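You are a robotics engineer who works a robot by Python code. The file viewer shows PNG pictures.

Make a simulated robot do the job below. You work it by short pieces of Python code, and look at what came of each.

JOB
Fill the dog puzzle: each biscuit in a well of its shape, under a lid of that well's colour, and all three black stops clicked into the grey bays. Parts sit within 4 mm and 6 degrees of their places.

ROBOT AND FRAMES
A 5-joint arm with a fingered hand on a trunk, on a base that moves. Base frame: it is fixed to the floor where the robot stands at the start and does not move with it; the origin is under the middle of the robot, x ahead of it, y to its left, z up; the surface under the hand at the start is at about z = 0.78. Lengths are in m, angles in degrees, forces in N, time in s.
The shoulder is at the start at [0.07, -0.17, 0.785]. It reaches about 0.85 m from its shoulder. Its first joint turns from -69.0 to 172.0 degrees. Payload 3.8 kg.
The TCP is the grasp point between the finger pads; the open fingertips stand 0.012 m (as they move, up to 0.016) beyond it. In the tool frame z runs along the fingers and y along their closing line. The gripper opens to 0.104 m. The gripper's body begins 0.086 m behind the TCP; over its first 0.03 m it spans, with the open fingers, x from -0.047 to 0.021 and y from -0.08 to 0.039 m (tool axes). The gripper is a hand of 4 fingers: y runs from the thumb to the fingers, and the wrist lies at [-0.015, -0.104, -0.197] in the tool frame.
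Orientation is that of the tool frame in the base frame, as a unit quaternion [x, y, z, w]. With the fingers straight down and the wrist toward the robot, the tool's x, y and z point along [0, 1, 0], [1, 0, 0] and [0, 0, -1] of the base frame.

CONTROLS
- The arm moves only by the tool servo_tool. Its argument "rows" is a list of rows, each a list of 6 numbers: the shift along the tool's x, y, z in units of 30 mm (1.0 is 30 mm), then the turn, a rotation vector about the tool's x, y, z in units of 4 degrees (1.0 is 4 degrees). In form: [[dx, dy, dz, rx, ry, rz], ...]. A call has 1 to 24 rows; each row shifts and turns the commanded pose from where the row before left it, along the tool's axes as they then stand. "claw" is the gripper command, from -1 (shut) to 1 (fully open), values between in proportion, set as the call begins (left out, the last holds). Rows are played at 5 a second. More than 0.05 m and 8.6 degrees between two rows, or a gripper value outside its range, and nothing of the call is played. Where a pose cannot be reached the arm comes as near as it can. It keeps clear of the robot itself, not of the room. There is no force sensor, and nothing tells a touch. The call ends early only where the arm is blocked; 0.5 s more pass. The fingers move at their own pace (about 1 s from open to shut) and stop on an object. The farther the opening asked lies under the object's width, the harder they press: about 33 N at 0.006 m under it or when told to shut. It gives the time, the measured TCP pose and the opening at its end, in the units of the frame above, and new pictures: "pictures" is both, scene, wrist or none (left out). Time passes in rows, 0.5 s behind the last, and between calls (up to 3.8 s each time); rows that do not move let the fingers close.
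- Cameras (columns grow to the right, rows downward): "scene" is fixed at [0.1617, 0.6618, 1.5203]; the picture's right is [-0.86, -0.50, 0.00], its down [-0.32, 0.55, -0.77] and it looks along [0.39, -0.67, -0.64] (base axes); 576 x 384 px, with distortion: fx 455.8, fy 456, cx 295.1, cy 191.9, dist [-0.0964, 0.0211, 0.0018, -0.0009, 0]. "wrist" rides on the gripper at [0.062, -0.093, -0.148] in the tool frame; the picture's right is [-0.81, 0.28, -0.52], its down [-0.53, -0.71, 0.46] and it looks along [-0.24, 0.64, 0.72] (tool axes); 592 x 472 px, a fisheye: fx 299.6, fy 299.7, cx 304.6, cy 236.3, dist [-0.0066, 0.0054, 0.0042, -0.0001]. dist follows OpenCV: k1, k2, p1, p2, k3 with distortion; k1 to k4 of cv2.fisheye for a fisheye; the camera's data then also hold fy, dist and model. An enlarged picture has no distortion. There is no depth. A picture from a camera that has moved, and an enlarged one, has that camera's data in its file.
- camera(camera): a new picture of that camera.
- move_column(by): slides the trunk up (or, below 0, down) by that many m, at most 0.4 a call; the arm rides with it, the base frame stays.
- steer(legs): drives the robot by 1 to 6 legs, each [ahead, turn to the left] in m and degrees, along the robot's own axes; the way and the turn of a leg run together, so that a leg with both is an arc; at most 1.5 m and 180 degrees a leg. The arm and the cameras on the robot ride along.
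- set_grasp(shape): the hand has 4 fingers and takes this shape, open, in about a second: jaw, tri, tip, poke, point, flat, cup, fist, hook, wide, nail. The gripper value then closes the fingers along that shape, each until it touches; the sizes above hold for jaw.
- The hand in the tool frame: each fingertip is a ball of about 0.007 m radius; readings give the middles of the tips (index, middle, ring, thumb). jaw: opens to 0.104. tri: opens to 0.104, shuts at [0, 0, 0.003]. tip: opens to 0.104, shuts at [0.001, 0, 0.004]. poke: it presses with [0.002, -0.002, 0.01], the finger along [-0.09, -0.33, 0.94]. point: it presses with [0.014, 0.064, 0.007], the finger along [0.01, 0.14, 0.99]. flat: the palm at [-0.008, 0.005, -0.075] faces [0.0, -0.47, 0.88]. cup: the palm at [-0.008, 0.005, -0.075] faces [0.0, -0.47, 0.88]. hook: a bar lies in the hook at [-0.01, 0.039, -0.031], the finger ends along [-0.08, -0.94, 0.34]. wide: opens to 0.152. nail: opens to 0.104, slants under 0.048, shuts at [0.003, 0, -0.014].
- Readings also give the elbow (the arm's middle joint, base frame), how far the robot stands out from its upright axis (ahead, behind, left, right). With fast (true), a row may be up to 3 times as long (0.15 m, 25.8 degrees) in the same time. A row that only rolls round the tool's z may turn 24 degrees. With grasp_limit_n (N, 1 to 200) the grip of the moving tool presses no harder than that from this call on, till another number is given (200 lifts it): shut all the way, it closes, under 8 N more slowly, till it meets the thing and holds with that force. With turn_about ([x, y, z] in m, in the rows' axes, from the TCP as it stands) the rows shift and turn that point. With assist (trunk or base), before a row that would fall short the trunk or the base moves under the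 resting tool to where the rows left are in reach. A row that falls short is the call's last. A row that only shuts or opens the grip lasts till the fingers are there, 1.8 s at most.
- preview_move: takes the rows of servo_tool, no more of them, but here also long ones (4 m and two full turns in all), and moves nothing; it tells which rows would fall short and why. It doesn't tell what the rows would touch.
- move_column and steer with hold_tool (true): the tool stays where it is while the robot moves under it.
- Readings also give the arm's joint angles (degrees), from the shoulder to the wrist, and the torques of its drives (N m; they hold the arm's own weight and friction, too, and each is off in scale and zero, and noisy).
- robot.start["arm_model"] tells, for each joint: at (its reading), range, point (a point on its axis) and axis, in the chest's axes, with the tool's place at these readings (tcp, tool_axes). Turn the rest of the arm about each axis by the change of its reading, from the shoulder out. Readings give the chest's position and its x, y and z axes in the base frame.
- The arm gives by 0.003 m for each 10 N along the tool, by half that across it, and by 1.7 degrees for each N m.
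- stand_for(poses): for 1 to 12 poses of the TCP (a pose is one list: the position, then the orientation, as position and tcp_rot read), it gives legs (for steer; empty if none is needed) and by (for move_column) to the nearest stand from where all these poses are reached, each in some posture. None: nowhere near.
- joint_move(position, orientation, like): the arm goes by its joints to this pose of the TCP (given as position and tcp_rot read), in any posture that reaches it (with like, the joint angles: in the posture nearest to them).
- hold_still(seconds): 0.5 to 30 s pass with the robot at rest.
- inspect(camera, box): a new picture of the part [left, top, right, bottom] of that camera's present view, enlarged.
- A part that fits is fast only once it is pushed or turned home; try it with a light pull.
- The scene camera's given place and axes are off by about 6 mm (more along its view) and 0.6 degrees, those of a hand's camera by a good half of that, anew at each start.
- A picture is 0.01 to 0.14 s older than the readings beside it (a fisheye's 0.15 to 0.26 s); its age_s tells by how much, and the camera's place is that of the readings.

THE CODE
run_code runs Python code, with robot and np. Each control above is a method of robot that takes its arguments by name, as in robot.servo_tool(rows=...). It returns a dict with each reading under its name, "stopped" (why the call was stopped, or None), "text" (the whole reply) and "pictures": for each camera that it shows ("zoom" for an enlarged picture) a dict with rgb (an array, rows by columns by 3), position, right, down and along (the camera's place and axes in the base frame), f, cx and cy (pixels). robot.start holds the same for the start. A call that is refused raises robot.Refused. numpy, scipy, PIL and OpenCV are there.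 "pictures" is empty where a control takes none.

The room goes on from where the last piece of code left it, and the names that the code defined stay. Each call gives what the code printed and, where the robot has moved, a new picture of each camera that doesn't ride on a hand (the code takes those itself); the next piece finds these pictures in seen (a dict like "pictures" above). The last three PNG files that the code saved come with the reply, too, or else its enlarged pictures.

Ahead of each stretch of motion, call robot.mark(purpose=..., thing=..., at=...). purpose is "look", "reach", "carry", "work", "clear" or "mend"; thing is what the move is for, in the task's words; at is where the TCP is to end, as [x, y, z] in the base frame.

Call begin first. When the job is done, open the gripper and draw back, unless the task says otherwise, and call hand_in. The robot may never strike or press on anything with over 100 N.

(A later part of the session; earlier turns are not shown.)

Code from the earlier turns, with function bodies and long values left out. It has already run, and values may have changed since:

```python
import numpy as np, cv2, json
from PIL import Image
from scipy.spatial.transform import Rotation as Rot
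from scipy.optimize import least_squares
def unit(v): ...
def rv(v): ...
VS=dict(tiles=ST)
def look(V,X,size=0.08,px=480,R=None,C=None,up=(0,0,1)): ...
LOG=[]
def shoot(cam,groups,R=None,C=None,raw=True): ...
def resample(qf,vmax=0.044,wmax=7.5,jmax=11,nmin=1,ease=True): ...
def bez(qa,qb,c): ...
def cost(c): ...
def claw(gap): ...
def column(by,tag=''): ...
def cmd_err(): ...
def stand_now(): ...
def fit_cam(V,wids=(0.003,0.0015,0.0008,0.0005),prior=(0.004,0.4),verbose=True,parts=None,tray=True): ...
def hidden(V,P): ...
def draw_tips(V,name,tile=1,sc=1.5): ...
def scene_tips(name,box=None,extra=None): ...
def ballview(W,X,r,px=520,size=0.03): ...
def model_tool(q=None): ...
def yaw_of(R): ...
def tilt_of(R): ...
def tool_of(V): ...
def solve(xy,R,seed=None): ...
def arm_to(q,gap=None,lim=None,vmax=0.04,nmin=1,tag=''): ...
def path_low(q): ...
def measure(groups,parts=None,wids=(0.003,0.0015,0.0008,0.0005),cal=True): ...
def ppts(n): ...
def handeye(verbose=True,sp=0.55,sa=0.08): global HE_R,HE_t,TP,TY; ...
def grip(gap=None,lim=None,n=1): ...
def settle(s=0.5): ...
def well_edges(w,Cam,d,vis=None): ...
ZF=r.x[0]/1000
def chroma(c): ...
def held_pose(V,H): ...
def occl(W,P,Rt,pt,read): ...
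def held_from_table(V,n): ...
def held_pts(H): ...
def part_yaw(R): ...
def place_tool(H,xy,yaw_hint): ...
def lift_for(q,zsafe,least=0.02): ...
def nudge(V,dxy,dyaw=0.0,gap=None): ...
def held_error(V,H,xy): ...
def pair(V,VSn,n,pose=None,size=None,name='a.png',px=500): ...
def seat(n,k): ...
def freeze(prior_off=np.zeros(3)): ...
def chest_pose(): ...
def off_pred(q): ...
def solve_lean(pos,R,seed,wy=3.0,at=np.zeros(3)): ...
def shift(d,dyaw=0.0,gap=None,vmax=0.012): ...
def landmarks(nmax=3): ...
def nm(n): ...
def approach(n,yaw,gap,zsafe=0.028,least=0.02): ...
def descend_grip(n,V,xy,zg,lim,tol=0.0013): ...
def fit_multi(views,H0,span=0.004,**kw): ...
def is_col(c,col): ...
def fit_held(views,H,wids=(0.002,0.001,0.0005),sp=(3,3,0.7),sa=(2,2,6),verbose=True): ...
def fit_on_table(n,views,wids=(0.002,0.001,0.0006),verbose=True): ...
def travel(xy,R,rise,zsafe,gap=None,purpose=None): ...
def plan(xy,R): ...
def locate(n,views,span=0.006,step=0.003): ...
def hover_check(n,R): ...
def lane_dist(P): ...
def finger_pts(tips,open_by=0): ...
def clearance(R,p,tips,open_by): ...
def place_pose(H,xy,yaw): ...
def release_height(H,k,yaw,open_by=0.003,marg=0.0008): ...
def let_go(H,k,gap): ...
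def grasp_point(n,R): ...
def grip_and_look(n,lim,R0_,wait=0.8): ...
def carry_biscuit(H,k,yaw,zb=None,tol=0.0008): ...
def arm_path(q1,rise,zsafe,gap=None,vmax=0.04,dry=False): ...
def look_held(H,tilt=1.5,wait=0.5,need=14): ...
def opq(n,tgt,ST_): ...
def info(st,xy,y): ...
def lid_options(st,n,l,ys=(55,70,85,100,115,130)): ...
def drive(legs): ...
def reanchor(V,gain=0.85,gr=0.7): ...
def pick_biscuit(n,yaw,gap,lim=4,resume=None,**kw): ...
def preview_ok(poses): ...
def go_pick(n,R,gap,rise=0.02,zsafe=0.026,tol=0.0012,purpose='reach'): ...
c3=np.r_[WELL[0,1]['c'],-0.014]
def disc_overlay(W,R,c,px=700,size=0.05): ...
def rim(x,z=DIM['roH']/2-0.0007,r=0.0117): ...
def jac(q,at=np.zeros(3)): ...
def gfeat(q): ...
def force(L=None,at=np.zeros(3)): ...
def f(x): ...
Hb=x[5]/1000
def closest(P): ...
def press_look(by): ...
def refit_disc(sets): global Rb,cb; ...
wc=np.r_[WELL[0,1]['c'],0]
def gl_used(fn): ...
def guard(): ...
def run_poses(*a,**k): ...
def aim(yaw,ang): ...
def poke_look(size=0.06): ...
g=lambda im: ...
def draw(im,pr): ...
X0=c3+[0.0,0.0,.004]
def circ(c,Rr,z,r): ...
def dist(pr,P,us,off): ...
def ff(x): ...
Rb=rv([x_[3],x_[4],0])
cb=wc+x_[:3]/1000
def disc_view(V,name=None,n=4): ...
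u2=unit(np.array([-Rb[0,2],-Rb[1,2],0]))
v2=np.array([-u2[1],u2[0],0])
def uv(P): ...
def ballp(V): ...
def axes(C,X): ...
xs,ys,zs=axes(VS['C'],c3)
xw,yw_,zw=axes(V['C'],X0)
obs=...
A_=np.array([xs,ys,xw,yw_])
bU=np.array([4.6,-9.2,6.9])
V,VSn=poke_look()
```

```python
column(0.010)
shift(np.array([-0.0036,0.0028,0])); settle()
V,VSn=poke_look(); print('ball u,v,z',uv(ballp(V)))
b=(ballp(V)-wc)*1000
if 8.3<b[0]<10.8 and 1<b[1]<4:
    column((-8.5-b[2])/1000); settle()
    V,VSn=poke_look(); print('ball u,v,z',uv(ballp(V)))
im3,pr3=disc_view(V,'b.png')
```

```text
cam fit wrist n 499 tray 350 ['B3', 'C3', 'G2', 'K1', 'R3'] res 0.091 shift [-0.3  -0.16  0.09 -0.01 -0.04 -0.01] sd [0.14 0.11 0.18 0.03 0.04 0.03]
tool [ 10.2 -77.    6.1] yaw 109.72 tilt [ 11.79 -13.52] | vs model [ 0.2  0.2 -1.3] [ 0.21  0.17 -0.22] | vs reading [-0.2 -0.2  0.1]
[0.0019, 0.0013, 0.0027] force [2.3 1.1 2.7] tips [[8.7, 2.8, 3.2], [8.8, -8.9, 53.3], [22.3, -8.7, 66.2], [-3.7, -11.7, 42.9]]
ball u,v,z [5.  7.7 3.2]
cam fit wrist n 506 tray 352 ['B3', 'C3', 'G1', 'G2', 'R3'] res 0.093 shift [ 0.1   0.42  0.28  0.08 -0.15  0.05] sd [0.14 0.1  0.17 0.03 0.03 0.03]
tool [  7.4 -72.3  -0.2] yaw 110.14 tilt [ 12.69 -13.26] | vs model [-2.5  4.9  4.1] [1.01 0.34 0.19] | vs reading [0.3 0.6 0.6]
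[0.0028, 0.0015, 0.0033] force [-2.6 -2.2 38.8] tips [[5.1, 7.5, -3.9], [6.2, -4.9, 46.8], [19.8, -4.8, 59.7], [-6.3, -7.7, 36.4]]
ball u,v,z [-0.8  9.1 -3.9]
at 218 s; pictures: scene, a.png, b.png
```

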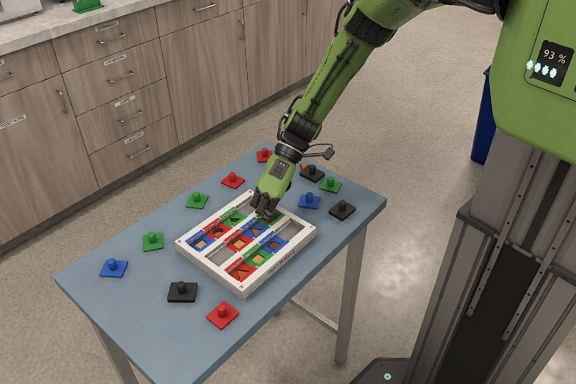

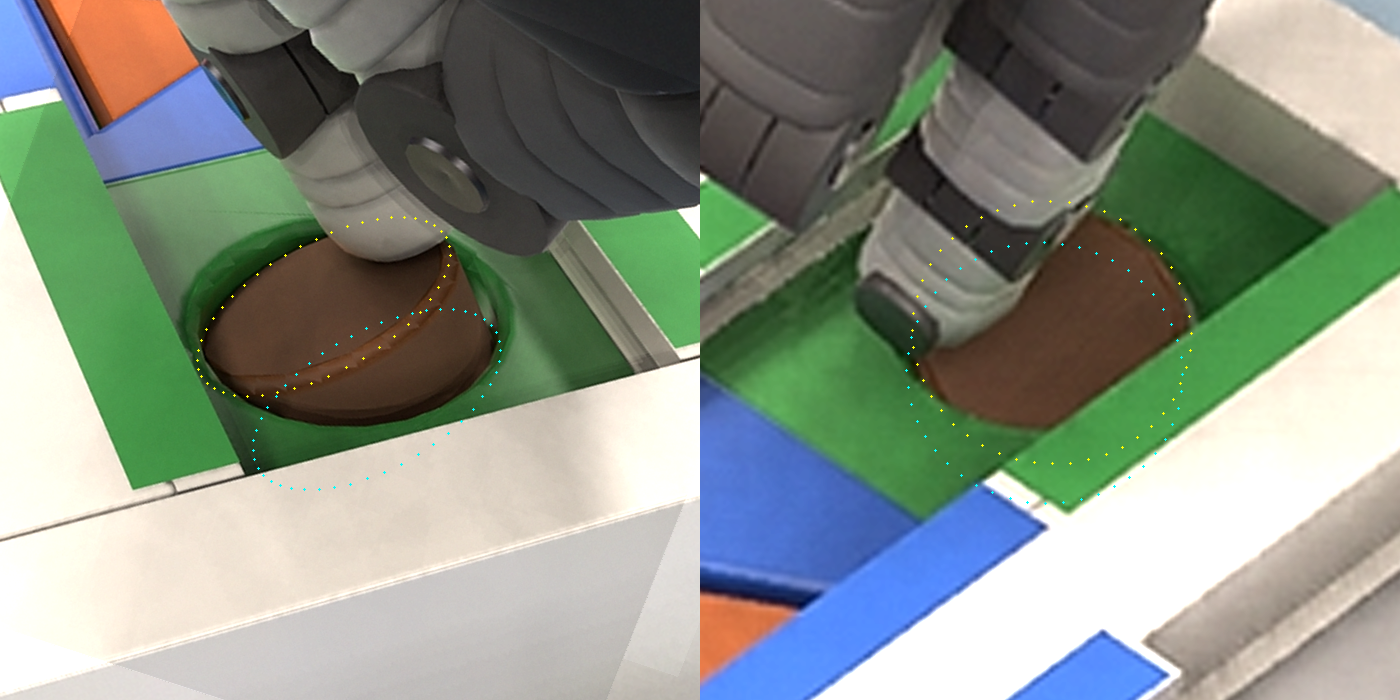

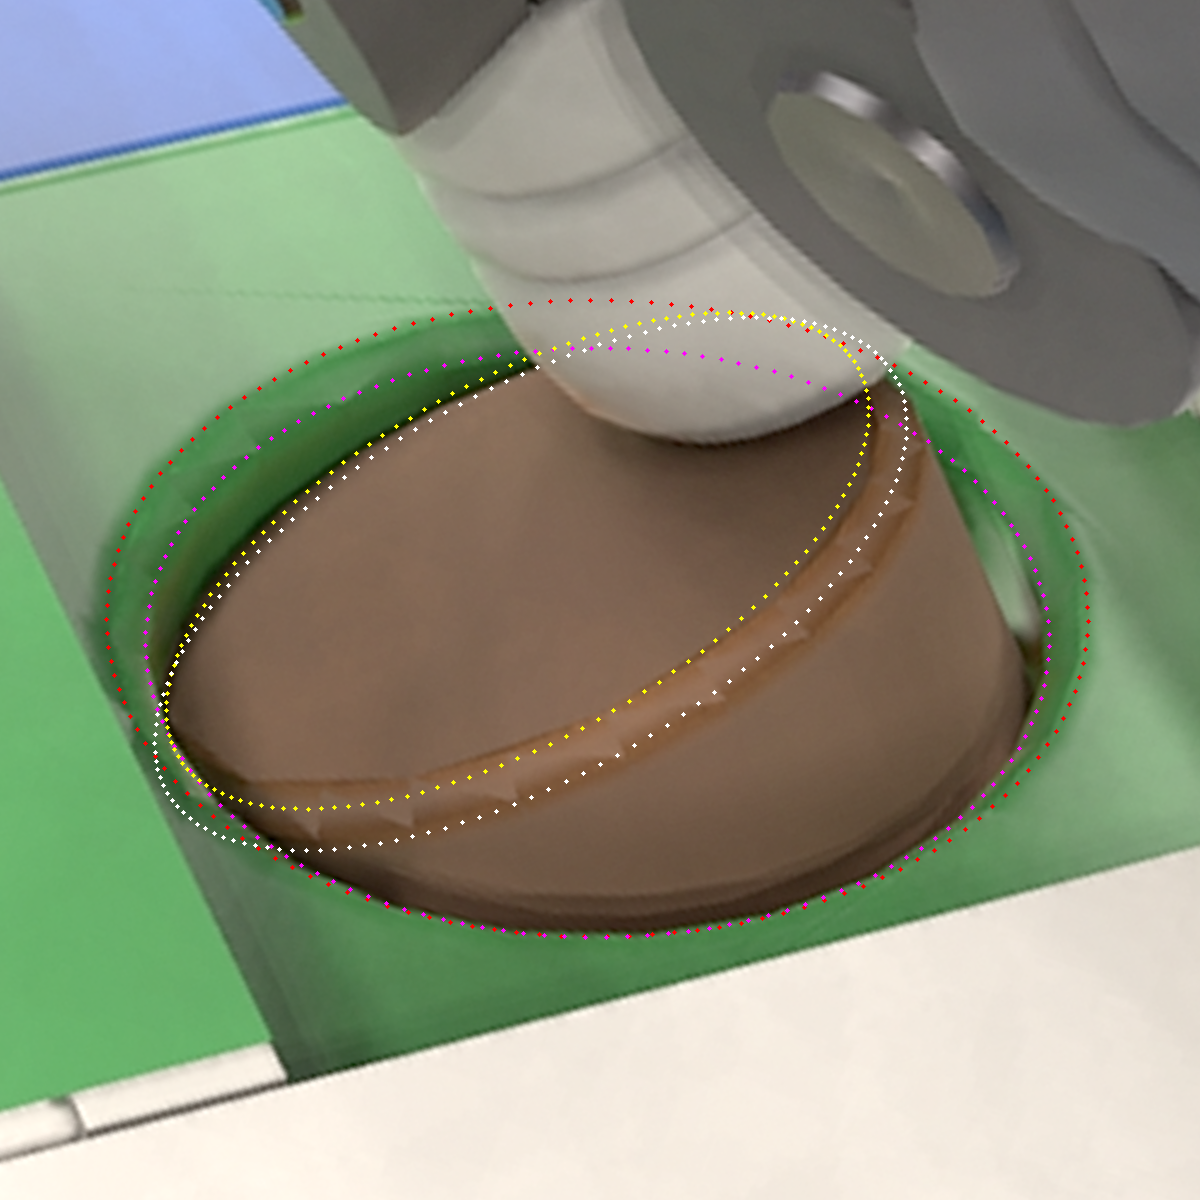

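```python
def fit_disc(pr,Wout,Wnear,pin,ptop):
    global Rb,cb,u2,v2
    def ff(x):
        c=wc+x[:3]/1000; Rr=rv([x[3],x[4],0]); o=x[5:7]; h=Hb/2
        near=np.minimum(dist(pr,circ(wc,np.eye(3),ZF-.001,.01285),Wnear,o),50)
        return np.r_[dist(pr,circ(wc,np.eye(3),ZF,.0141),Wout,o),near,dist(pr,circ(c,Rr,h,.0111),pin,o),dist(pr,circ(c,Rr,h-.0008,.0119),ptop,o),x[:2]*60]
    r=least_squares(ff,np.r_[0,0,(cb[2])*1000,np.degrees(Rot.from_matrix(Rb).as_rotvec())[:2],0,-10],x_scale=[1,1,1,5,5,20,20]); x=r.x
    Rb=rv([x[3],x[4],0]); cb=wc+x[:3]/1000; u2=unit(np.array([-Rb[0,2],-Rb[1,2],0])); v2=np.array([-u2[1],u2[0],0])
    Pb=circ(cb,Rb,-Hb/2,.0119); Pt=circ(cb,Rb,Hb/2,.0111)
    print(np.round(x,2),'res %.1f'%np.median(np.abs(r.fun)),'tilt %.1f az %.1f'%(np.degrees(np.arccos(Rb[2,2])),np.degrees(np.arctan2(u2[1],u2[0]))),'lowest %.1f'%(Pb[:,2].min()*1000),'ridge',np.round((Pt[Pt[:,2].argmax()]-wc)*1000,1))
fit_disc(pr3,[(490,305),(350,342),(240,400),(160,470),(110,545),(95,630),(1090,620),(1085,690)],[(300,862),(400,907),(500,928),(630,935),(750,920),(860,878),(950,825),(1020,745)],
 [(250,780),(320,780),(410,778),(515,750),(615,712),(700,660),(780,600),(835,540),(870,480),(877,420),(540,368),(450,400),(350,455),(260,525),(195,610),(168,690)],
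 [(318,835),(413,825),(517,797),(622,755),(722,700),(808,637),(872,570),(910,505),(922,445)])
X1=ballp(V)+[0,0.003,-0.003]
Ss=[shoot('scene',[(X1,50)],raw=False) for _ in range(6)]
acc=np.mean([look(W,X1,0.03,900)[0].astype(float) for W in Ss],0); _,prS=look(Ss[0],X1,0.03,900)
im=np.clip(255*(acc/170)**0.7,0,255).astype(np.uint8)
for P,col in((circ(wc,np.eye(3),ZF,.0139),(255,0,0)),(circ(cb,Rb,Hb/2,.0111),(255,255,0))):
    for u in prS(P)[::5]: cv2.circle(im,(int(u[0]),int(u[1])),1,col,-1)
for d,col in(((0,0,0),(0,0,255)),((-1.75,4.65,-6.6),(0,255,255))):
    u=prS((ballp(V)+np.array(d)/1000)[None])[0]; cv2.circle(im,(int(u[0]),int(u[1])),5,col,-1)
Image.fromarray(im).save('a.png')
```

```text
[ -0.04   0.03 -14.33 -17.5  -17.33  -4.54 -11.39] res 2.7 tilt 24.6 az -45.3 lowest -24.2 ridge [ 5.5 -5.5 -4.8]
at 218 s; pictures: a.png
```

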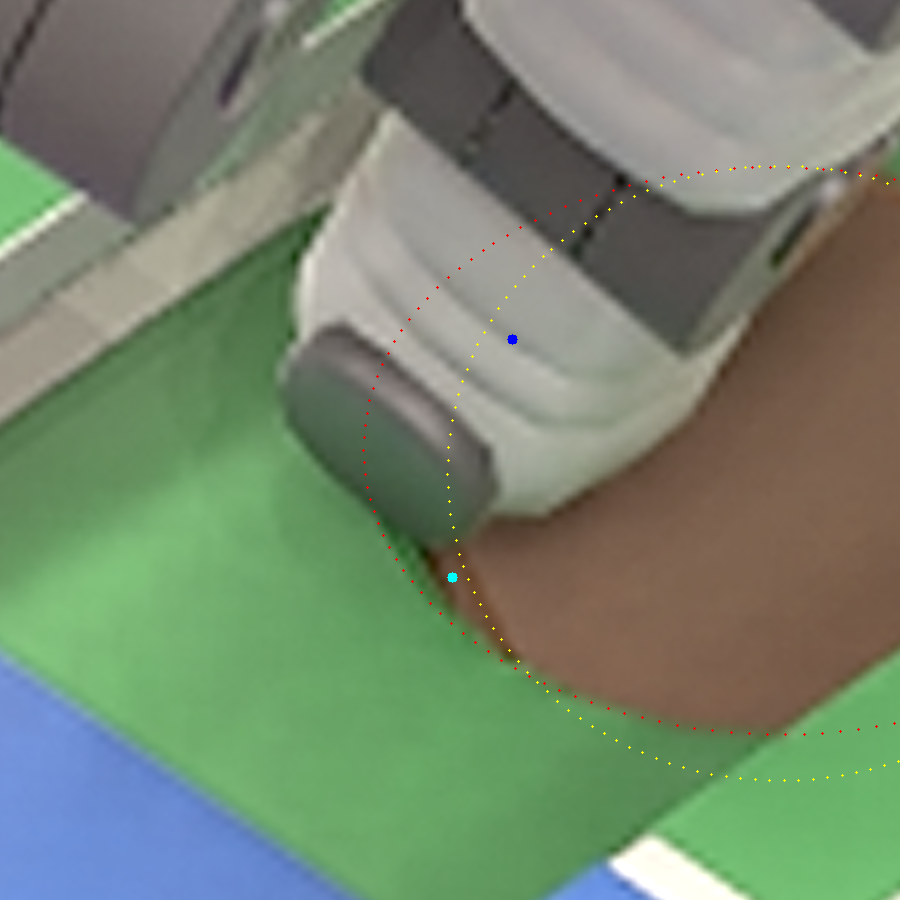

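```python
column(0.013)
shift(np.array([-0.0019,-0.0128,0])); settle()
V,VSn=poke_look(); print('ball u,v,z',uv(ballp(V)))
def nail_view(V,name='b.png'):
    X1=c3+[0.003,-0.003,0.008]
    Ss=[shoot('scene',[(X1,60)],raw=False) for _ in range(4)]
    acc=np.mean([look(W,X1,0.04,900)[0].astype(float) for W in Ss],0); _,pr=look(Ss[0],X1,0.04,900)
    im=np.clip(255*(acc/170)**0.7,0,255).astype(np.uint8)
    for P,col in((circ(wc,np.eye(3),ZF,.0139),(255,0,0)),(circ(cb,Rb,Hb/2,.0111),(255,255,0))):
        for u in pr(P)[::5]: cv2.circle(im,(int(u[0]),int(u[1])),1,col,-1)
    N_=ballp(V)+np.array([-2,4.3,-6.6])/1000; u=pr(N_[None])[0]; cv2.circle(im,(int(u[0]),int(u[1])),4,(0,255,255),-1); print('nail',np.round((N_-wc)*1000,1),uv(N_))
    Image.fromarray(im).save(name)
nail_view(V)
```

```text
cam fit wrist n 501 tray 334 ['B3', 'C3', 'G2', 'R1', 'R3'] res 0.086 shift [ 0.74  0.1  -0.07  0.07 -0.16 -0.04] sd [0.16 0.11 0.19 0.04 0.03 0.03]
tool [  8.2 -89.3   6.4] yaw 109.91 tilt [ 11.79 -13.27] | vs model [ 0.2  0.7 -2.4] [ 0.34 -0.2  -0.06] | vs reading [1.1 0.2 0.3]
[0.0028, 0.0015, 0.0033] force [2.  1.  1.8] tips [[5.9, -9.5, 2.6], [7.0, -21.2, 53.5], [20.6, -20.9, 66.4], [-5.5, -24.1, 43.2]]
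ball u,v,z [10.9 -2.5  2.6]
nail [ 3.9 -5.2 -4. ] [ 6.4 -0.9 -4. ]
at 220 s; pictures: scene, a.png, b.png
```

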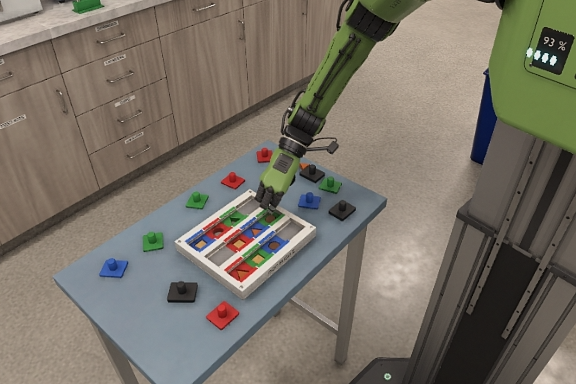

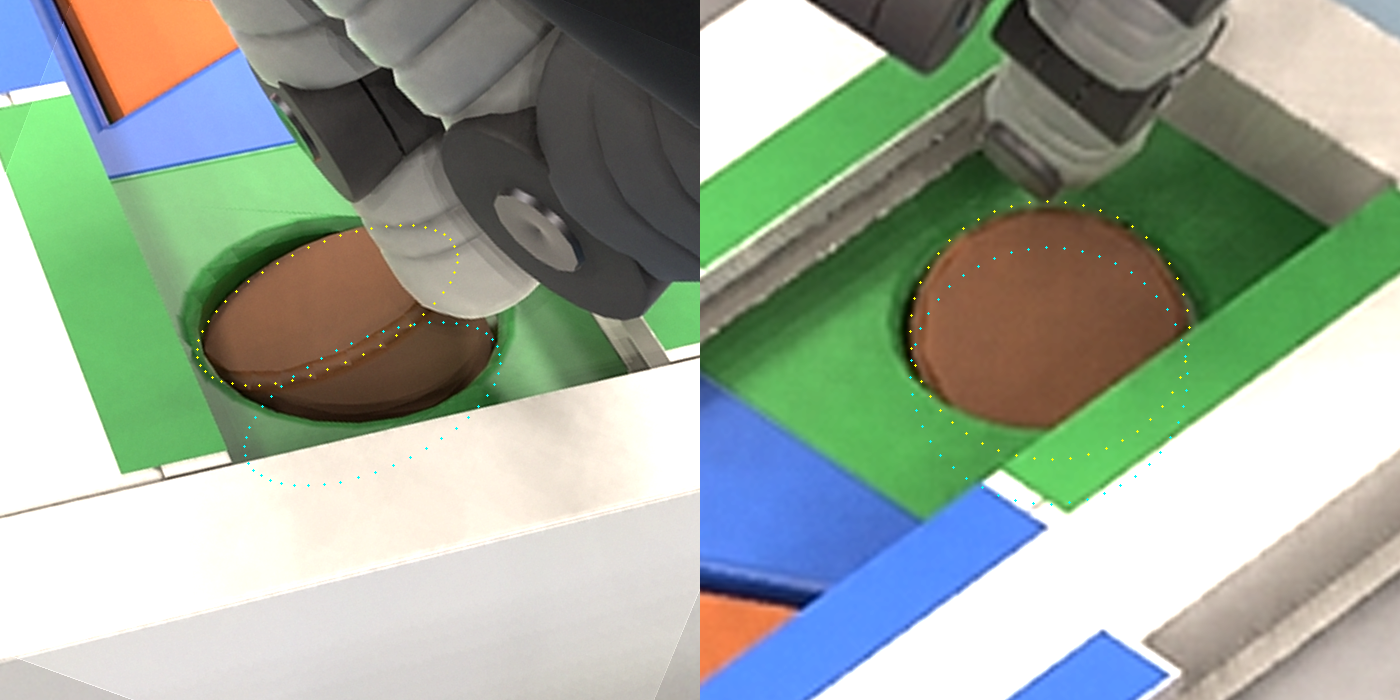

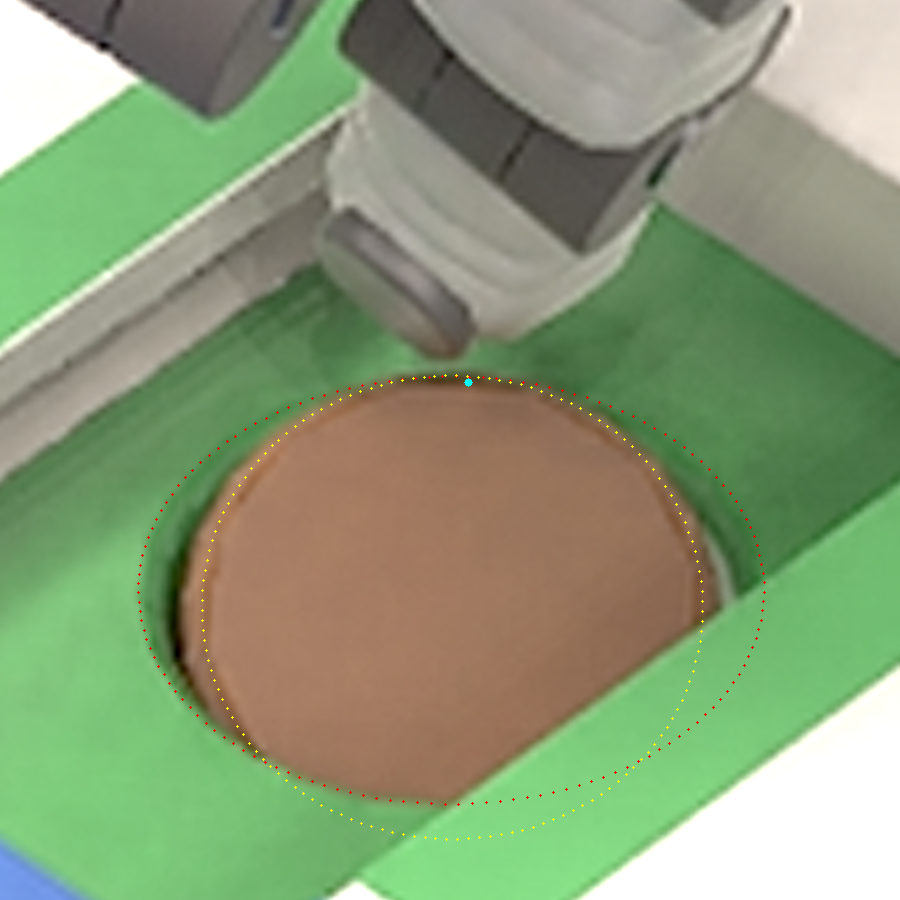

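```python
column(-0.003)
shift(np.array([0.0018,-0.0026,-0.0045])); settle()
V,VSn=poke_look(); print('ball u,v,z',uv(ballp(V))); nail_view(V,'c.png'); im3,pr3=disc_view(V,'b.png')
```

```text
cam fit wrist n 519 tray 327 ['B3', 'C3', 'G2', 'R1', 'R3'] res 0.088 shift [ 0.7  -0.47  0.37  0.09 -0.06  0.03] sd [0.14 0.1  0.17 0.03 0.03 0.03]
tool [  9.8 -91.8   0.2] yaw 109.39 tilt [ 11.6  -14.46] | vs model [-0.1  0.8 -1. ] [-0.01 -0.2  -0.59] | vs reading [ 0.7 -0.3  0.6]
[0.0019, -0.0003, 0.0027] force [2.2 0.4 2.6] tips [[8.8, -13.5, -2.9], [7.6, -23.6, 47.4], [20.9, -23.5, 60.5], [-4.8, -26.4, 36.8]]
ball u,v,z [15.8 -3.2 -2.9]
nail [ 6.8 -9.2 -9.5] [11.3 -1.6 -9.5]
at 222 s; pictures: scene, a.png, c.png, b.png
```

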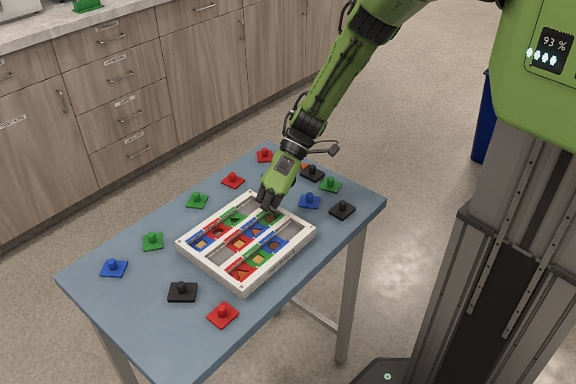

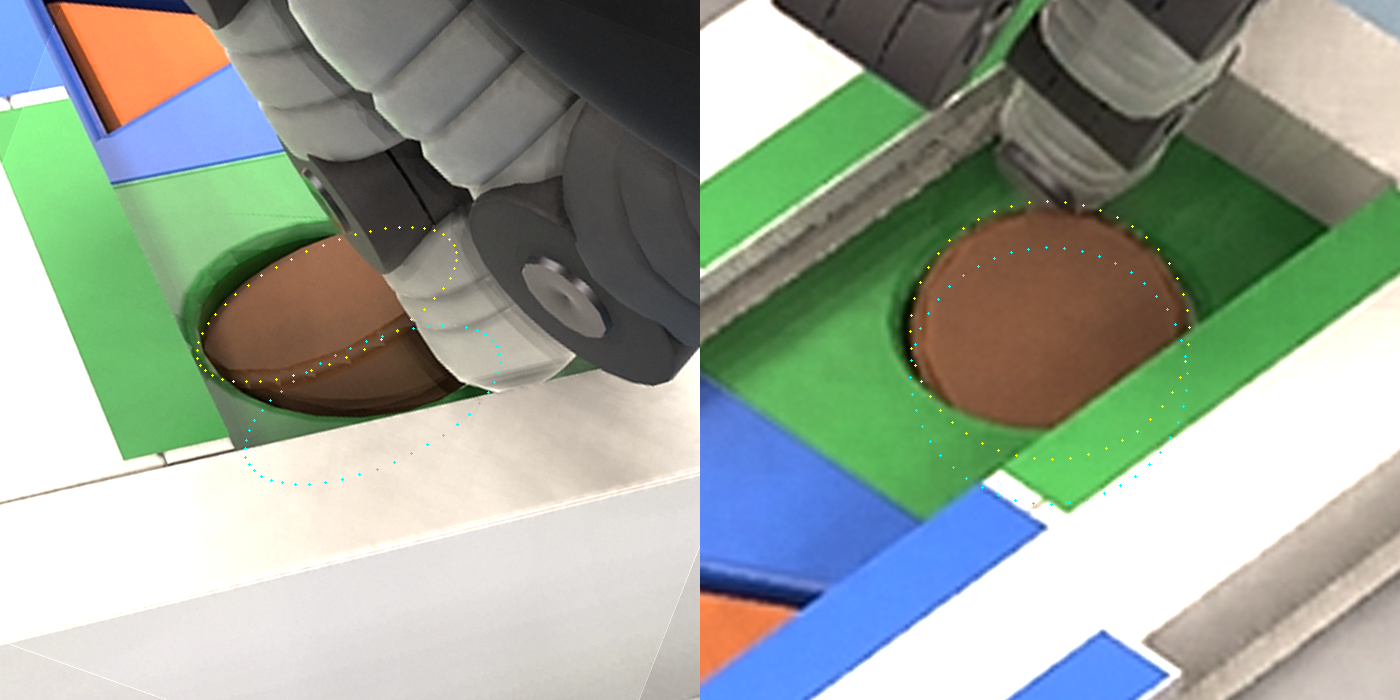

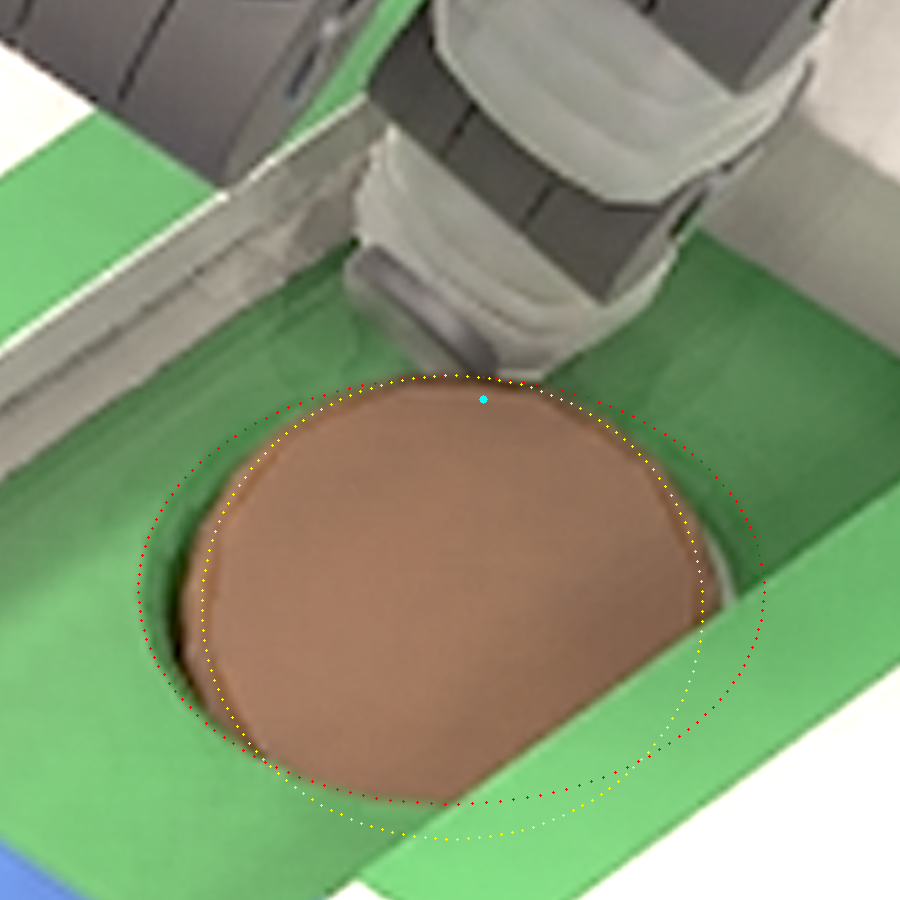

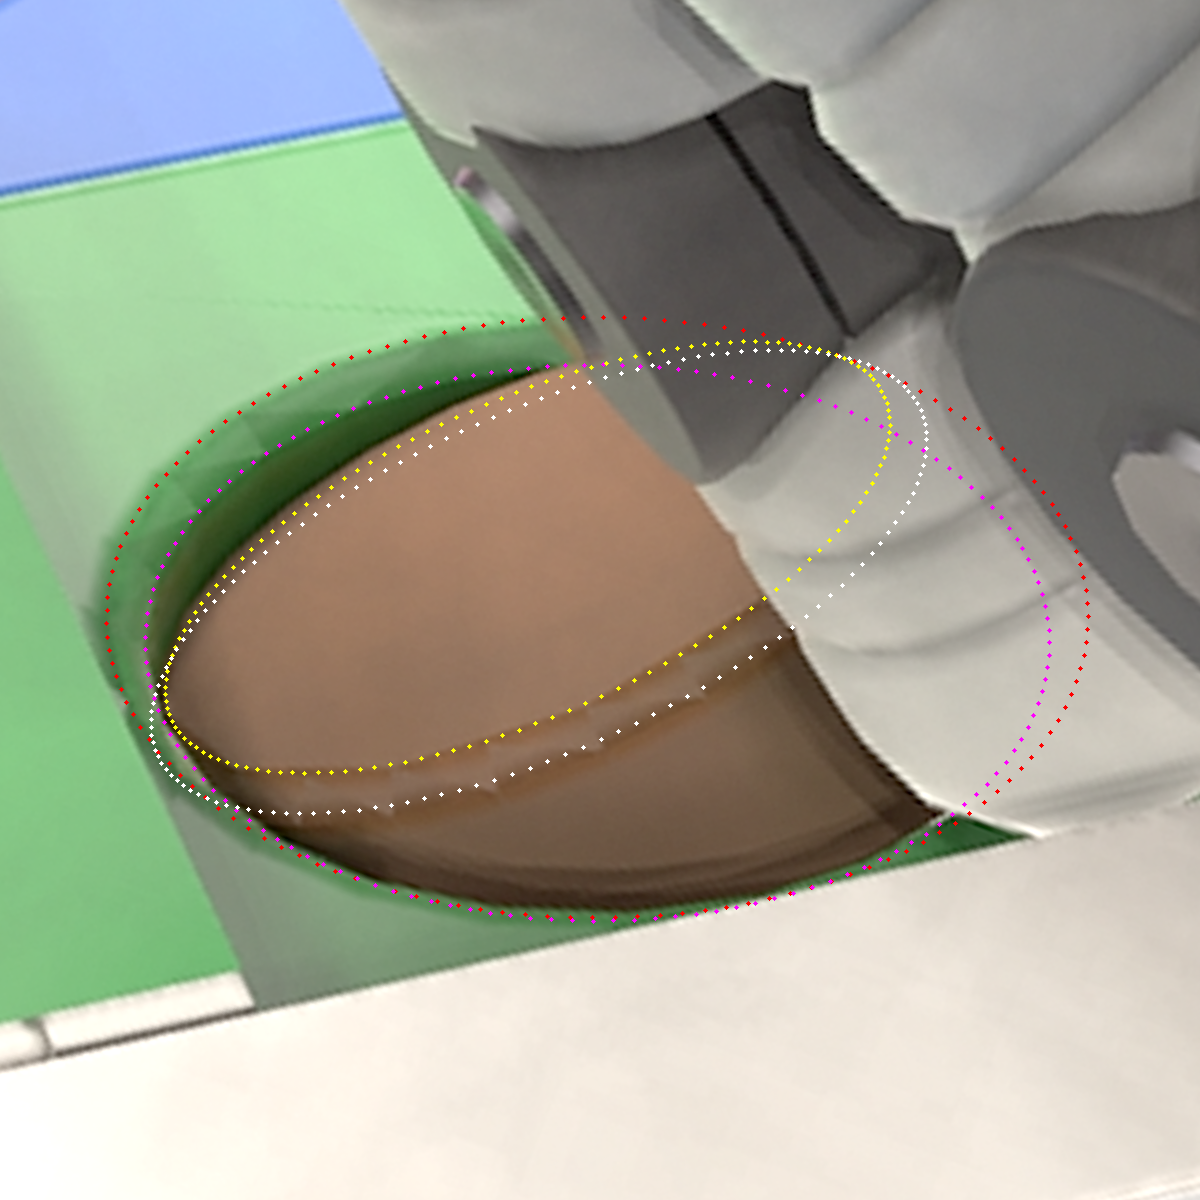

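```python
DN=np.array([-0.9,4.4,-5.7])/1000
def nailp(V): return ballp(V)+DN
def goto_nail(u,v,V,lift):
    tgt=wc+(u2*u+v2*v)/1000; now=model_tool()[1]+np.array([0.3,0.6,-1.6])/1000+V['Rt']@np.array([.0024,.0008,.003])+DN
    column(lift); d=tgt-now; d[2]=0; shift(d); settle()
    V,VSn=poke_look(); print('nail u,v,z',uv(nailp(V))); return V
V=goto_nail(4.2,-7.5,V,0.008)
n_=uv(nailp(V))
if abs(n_[0]-4)<1.3 and abs(n_[1]+7.3)<1.3:
    column((-6.8-4.5-n_[2])/1000); settle(); V,VSn=poke_look(); print('nail u,v,z',uv(nailp(V)))
nail_view(V,'c.png'); im3,pr3=disc_view(V,'b.png')
```

```text
cam fit wrist n 481 tray 307 ['B3', 'C3', 'G2', 'K3', 'R1', 'R3'] res 0.088 shift [ 0.43 -0.68 -0.97  0.05  0.02 -0.03] sd [0.15 0.12 0.18 0.04 0.04 0.03]
tool [ -0.4 -91.4   8.1] yaw 109.73 tilt [ 11.99 -13.54] | vs model [-0.3  1.1 -1.1] [ 0.53 -0.16 -0.26] | vs reading [ 0.5 -0.6 -0.9]
[0.0027, -0.0016, 0.0022] force [1.8 1.1 1.4] tips [[-1.8, -14.6, 5.1], [-1.8, -23.4, 55.3], [11.7, -23.3, 68.2], [-14.0, -26.3, 45.2]]
nail u,v,z [ 5.4 -9.1 -0.6]
nail [ -3.8 -10.3  -1.5] [ 4.7 -9.9 -1.5]
at 224 s; pictures: scene, a.png, c.png, b.png
```

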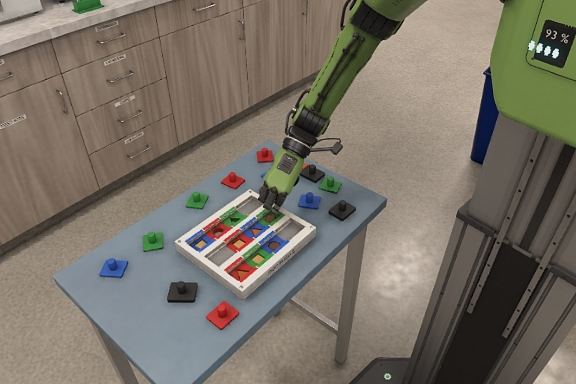

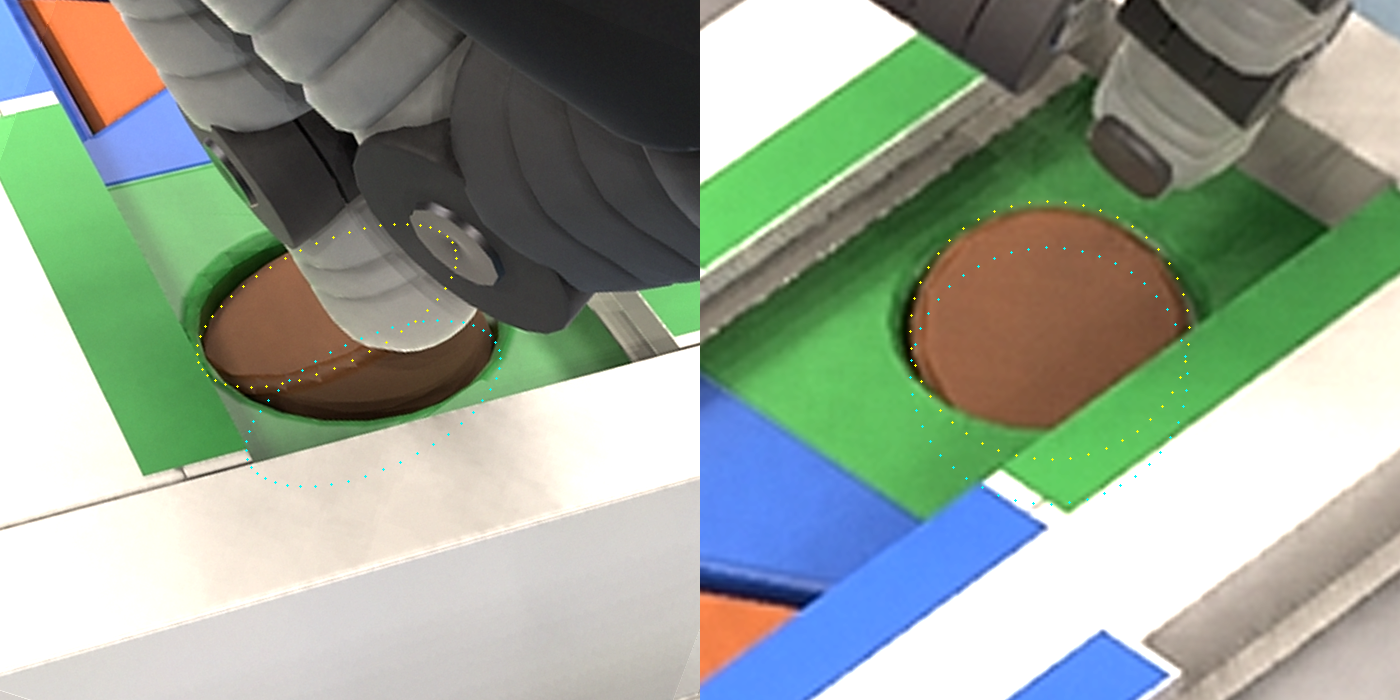

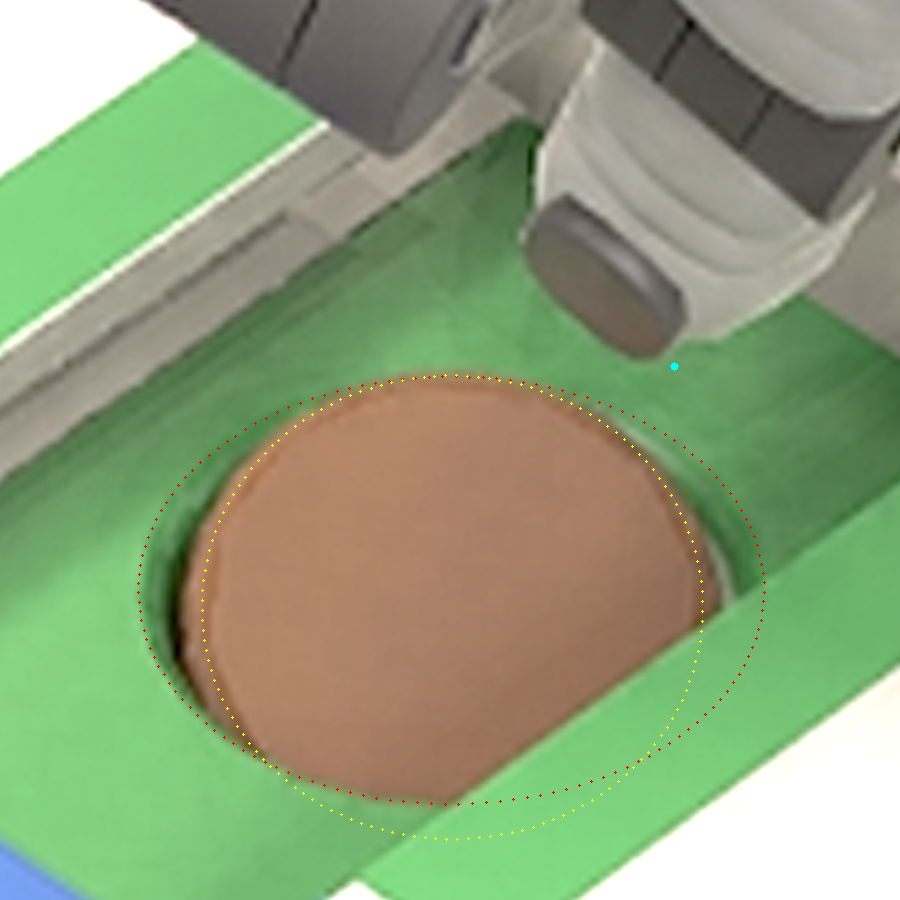

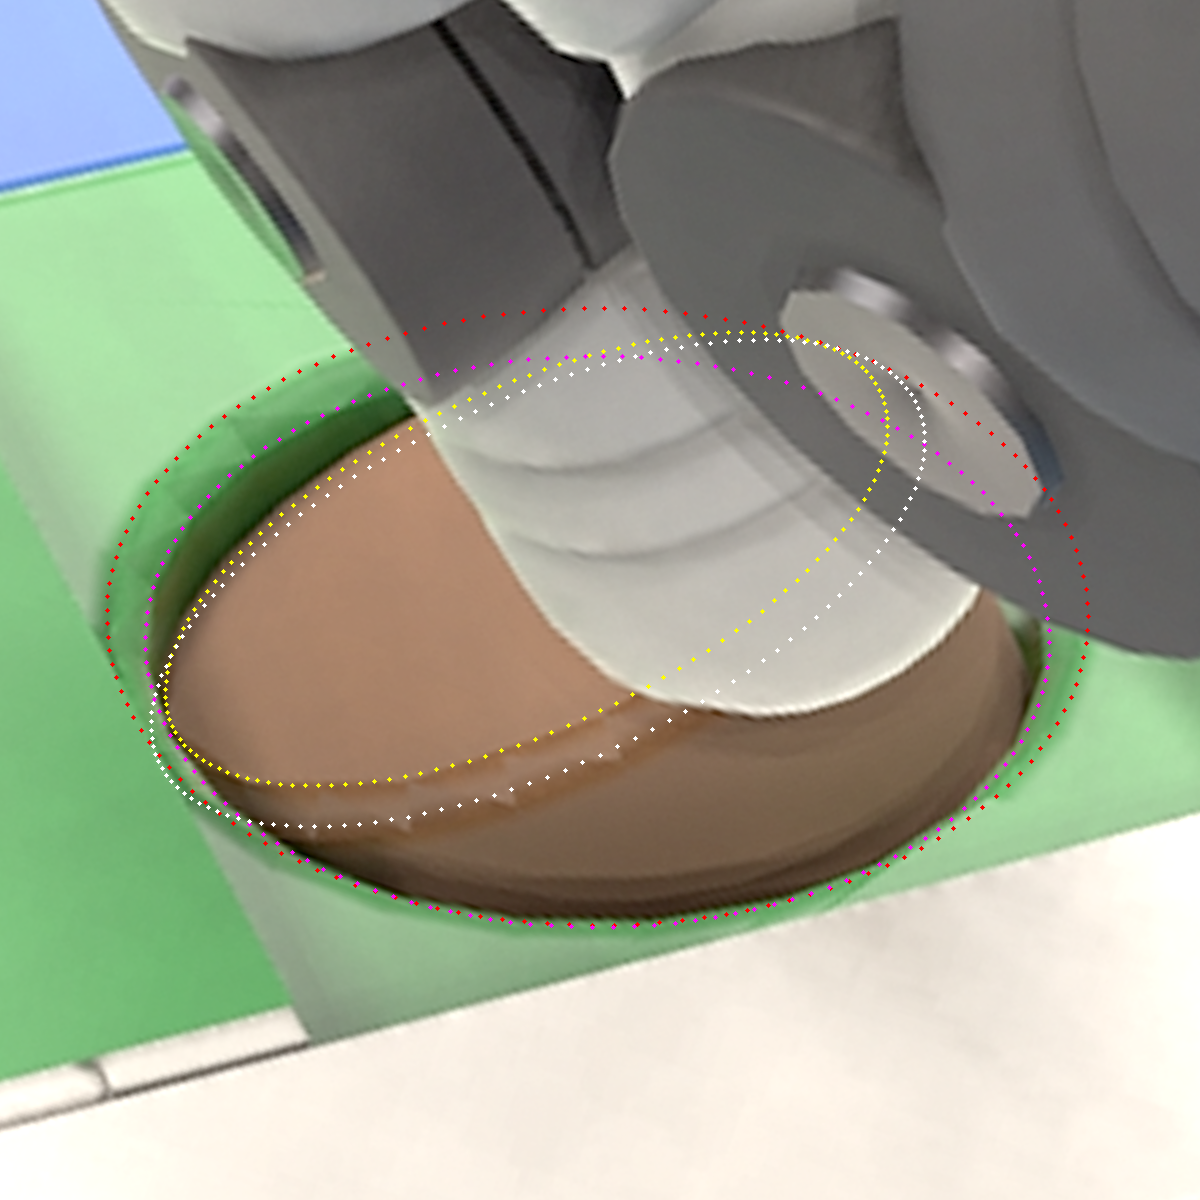

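```python
fit_disc(pr3,[(350,343),(230,410),(150,490),(105,570),(95,630),(1085,670)],[(300,855),(400,895),(500,913),(630,918),(750,905),(860,868),(950,812),(1020,735)],
 [(240,783),(315,787),(403,779),(507,754),(610,717),(415,418),(330,468),(250,535),(195,605),(168,680)],
 [(312,838),(410,828),(515,803),(622,763),(700,722)])
tgt=wc+(u2*3.6+v2*-7.6)/1000; d=tgt-nailp(V); d[2]=0; print(d*1000)
zf=cb[2]+(Hb/2-((tgt-cb)[:2]@Rb[:2,2]))/Rb[2,2]; print('face z',zf*1000)
shift(d)
column(zf-0.0048-nailp(V)[2]); settle(); V,VSn=poke_look(); print('nail u,v,z',uv(nailp(V)))
nail_view(V,'c.png'); im3,pr3=disc_view(V,'b.png')
```

```text
[  0.01  -0.01 -14.41 -15.84 -17.17  -3.11 -15.56] res 2.4 tilt 23.4 az -42.7 lowest -24.1 ridge [ 5.9 -5.4 -5.1]
[0.1554 2.2075 0.    ]
face z -6.992281675362097
cam fit wrist n 463 tray 295 ['B3', 'C3', 'G1', 'G2', 'R1', 'R3'] res 0.087 shift [ 0.02 -1.09 -0.48  0.07 -0.13  0.01] sd [0.15 0.11 0.17 0.03 0.03 0.03]
tool [  1.  -88.6  -2.7] yaw 109.81 tilt [ 11.6  -13.42] | vs model [ 0.9  1.7 -0.7] [ 0.09  0.02 -0.13] | vs reading [ 0.3 -0.9 -0.2]
[0.0025, -0.0013, 0.0034] force [ 0.4 -0.3  7.6] tips [[-0.1, -11.3, -6.8], [-0.4, -20.3, 44.5], [13.2, -20.1, 57.4], [-13.0, -22.6, 33.7]]
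nail u,v,z [  4.   -5.8 -12.5]
nail [ -2.1  -7.  -13.4] [  3.2  -6.6 -13.4]
at 226 s; pictures: scene, a.png, c.png, b.png
```

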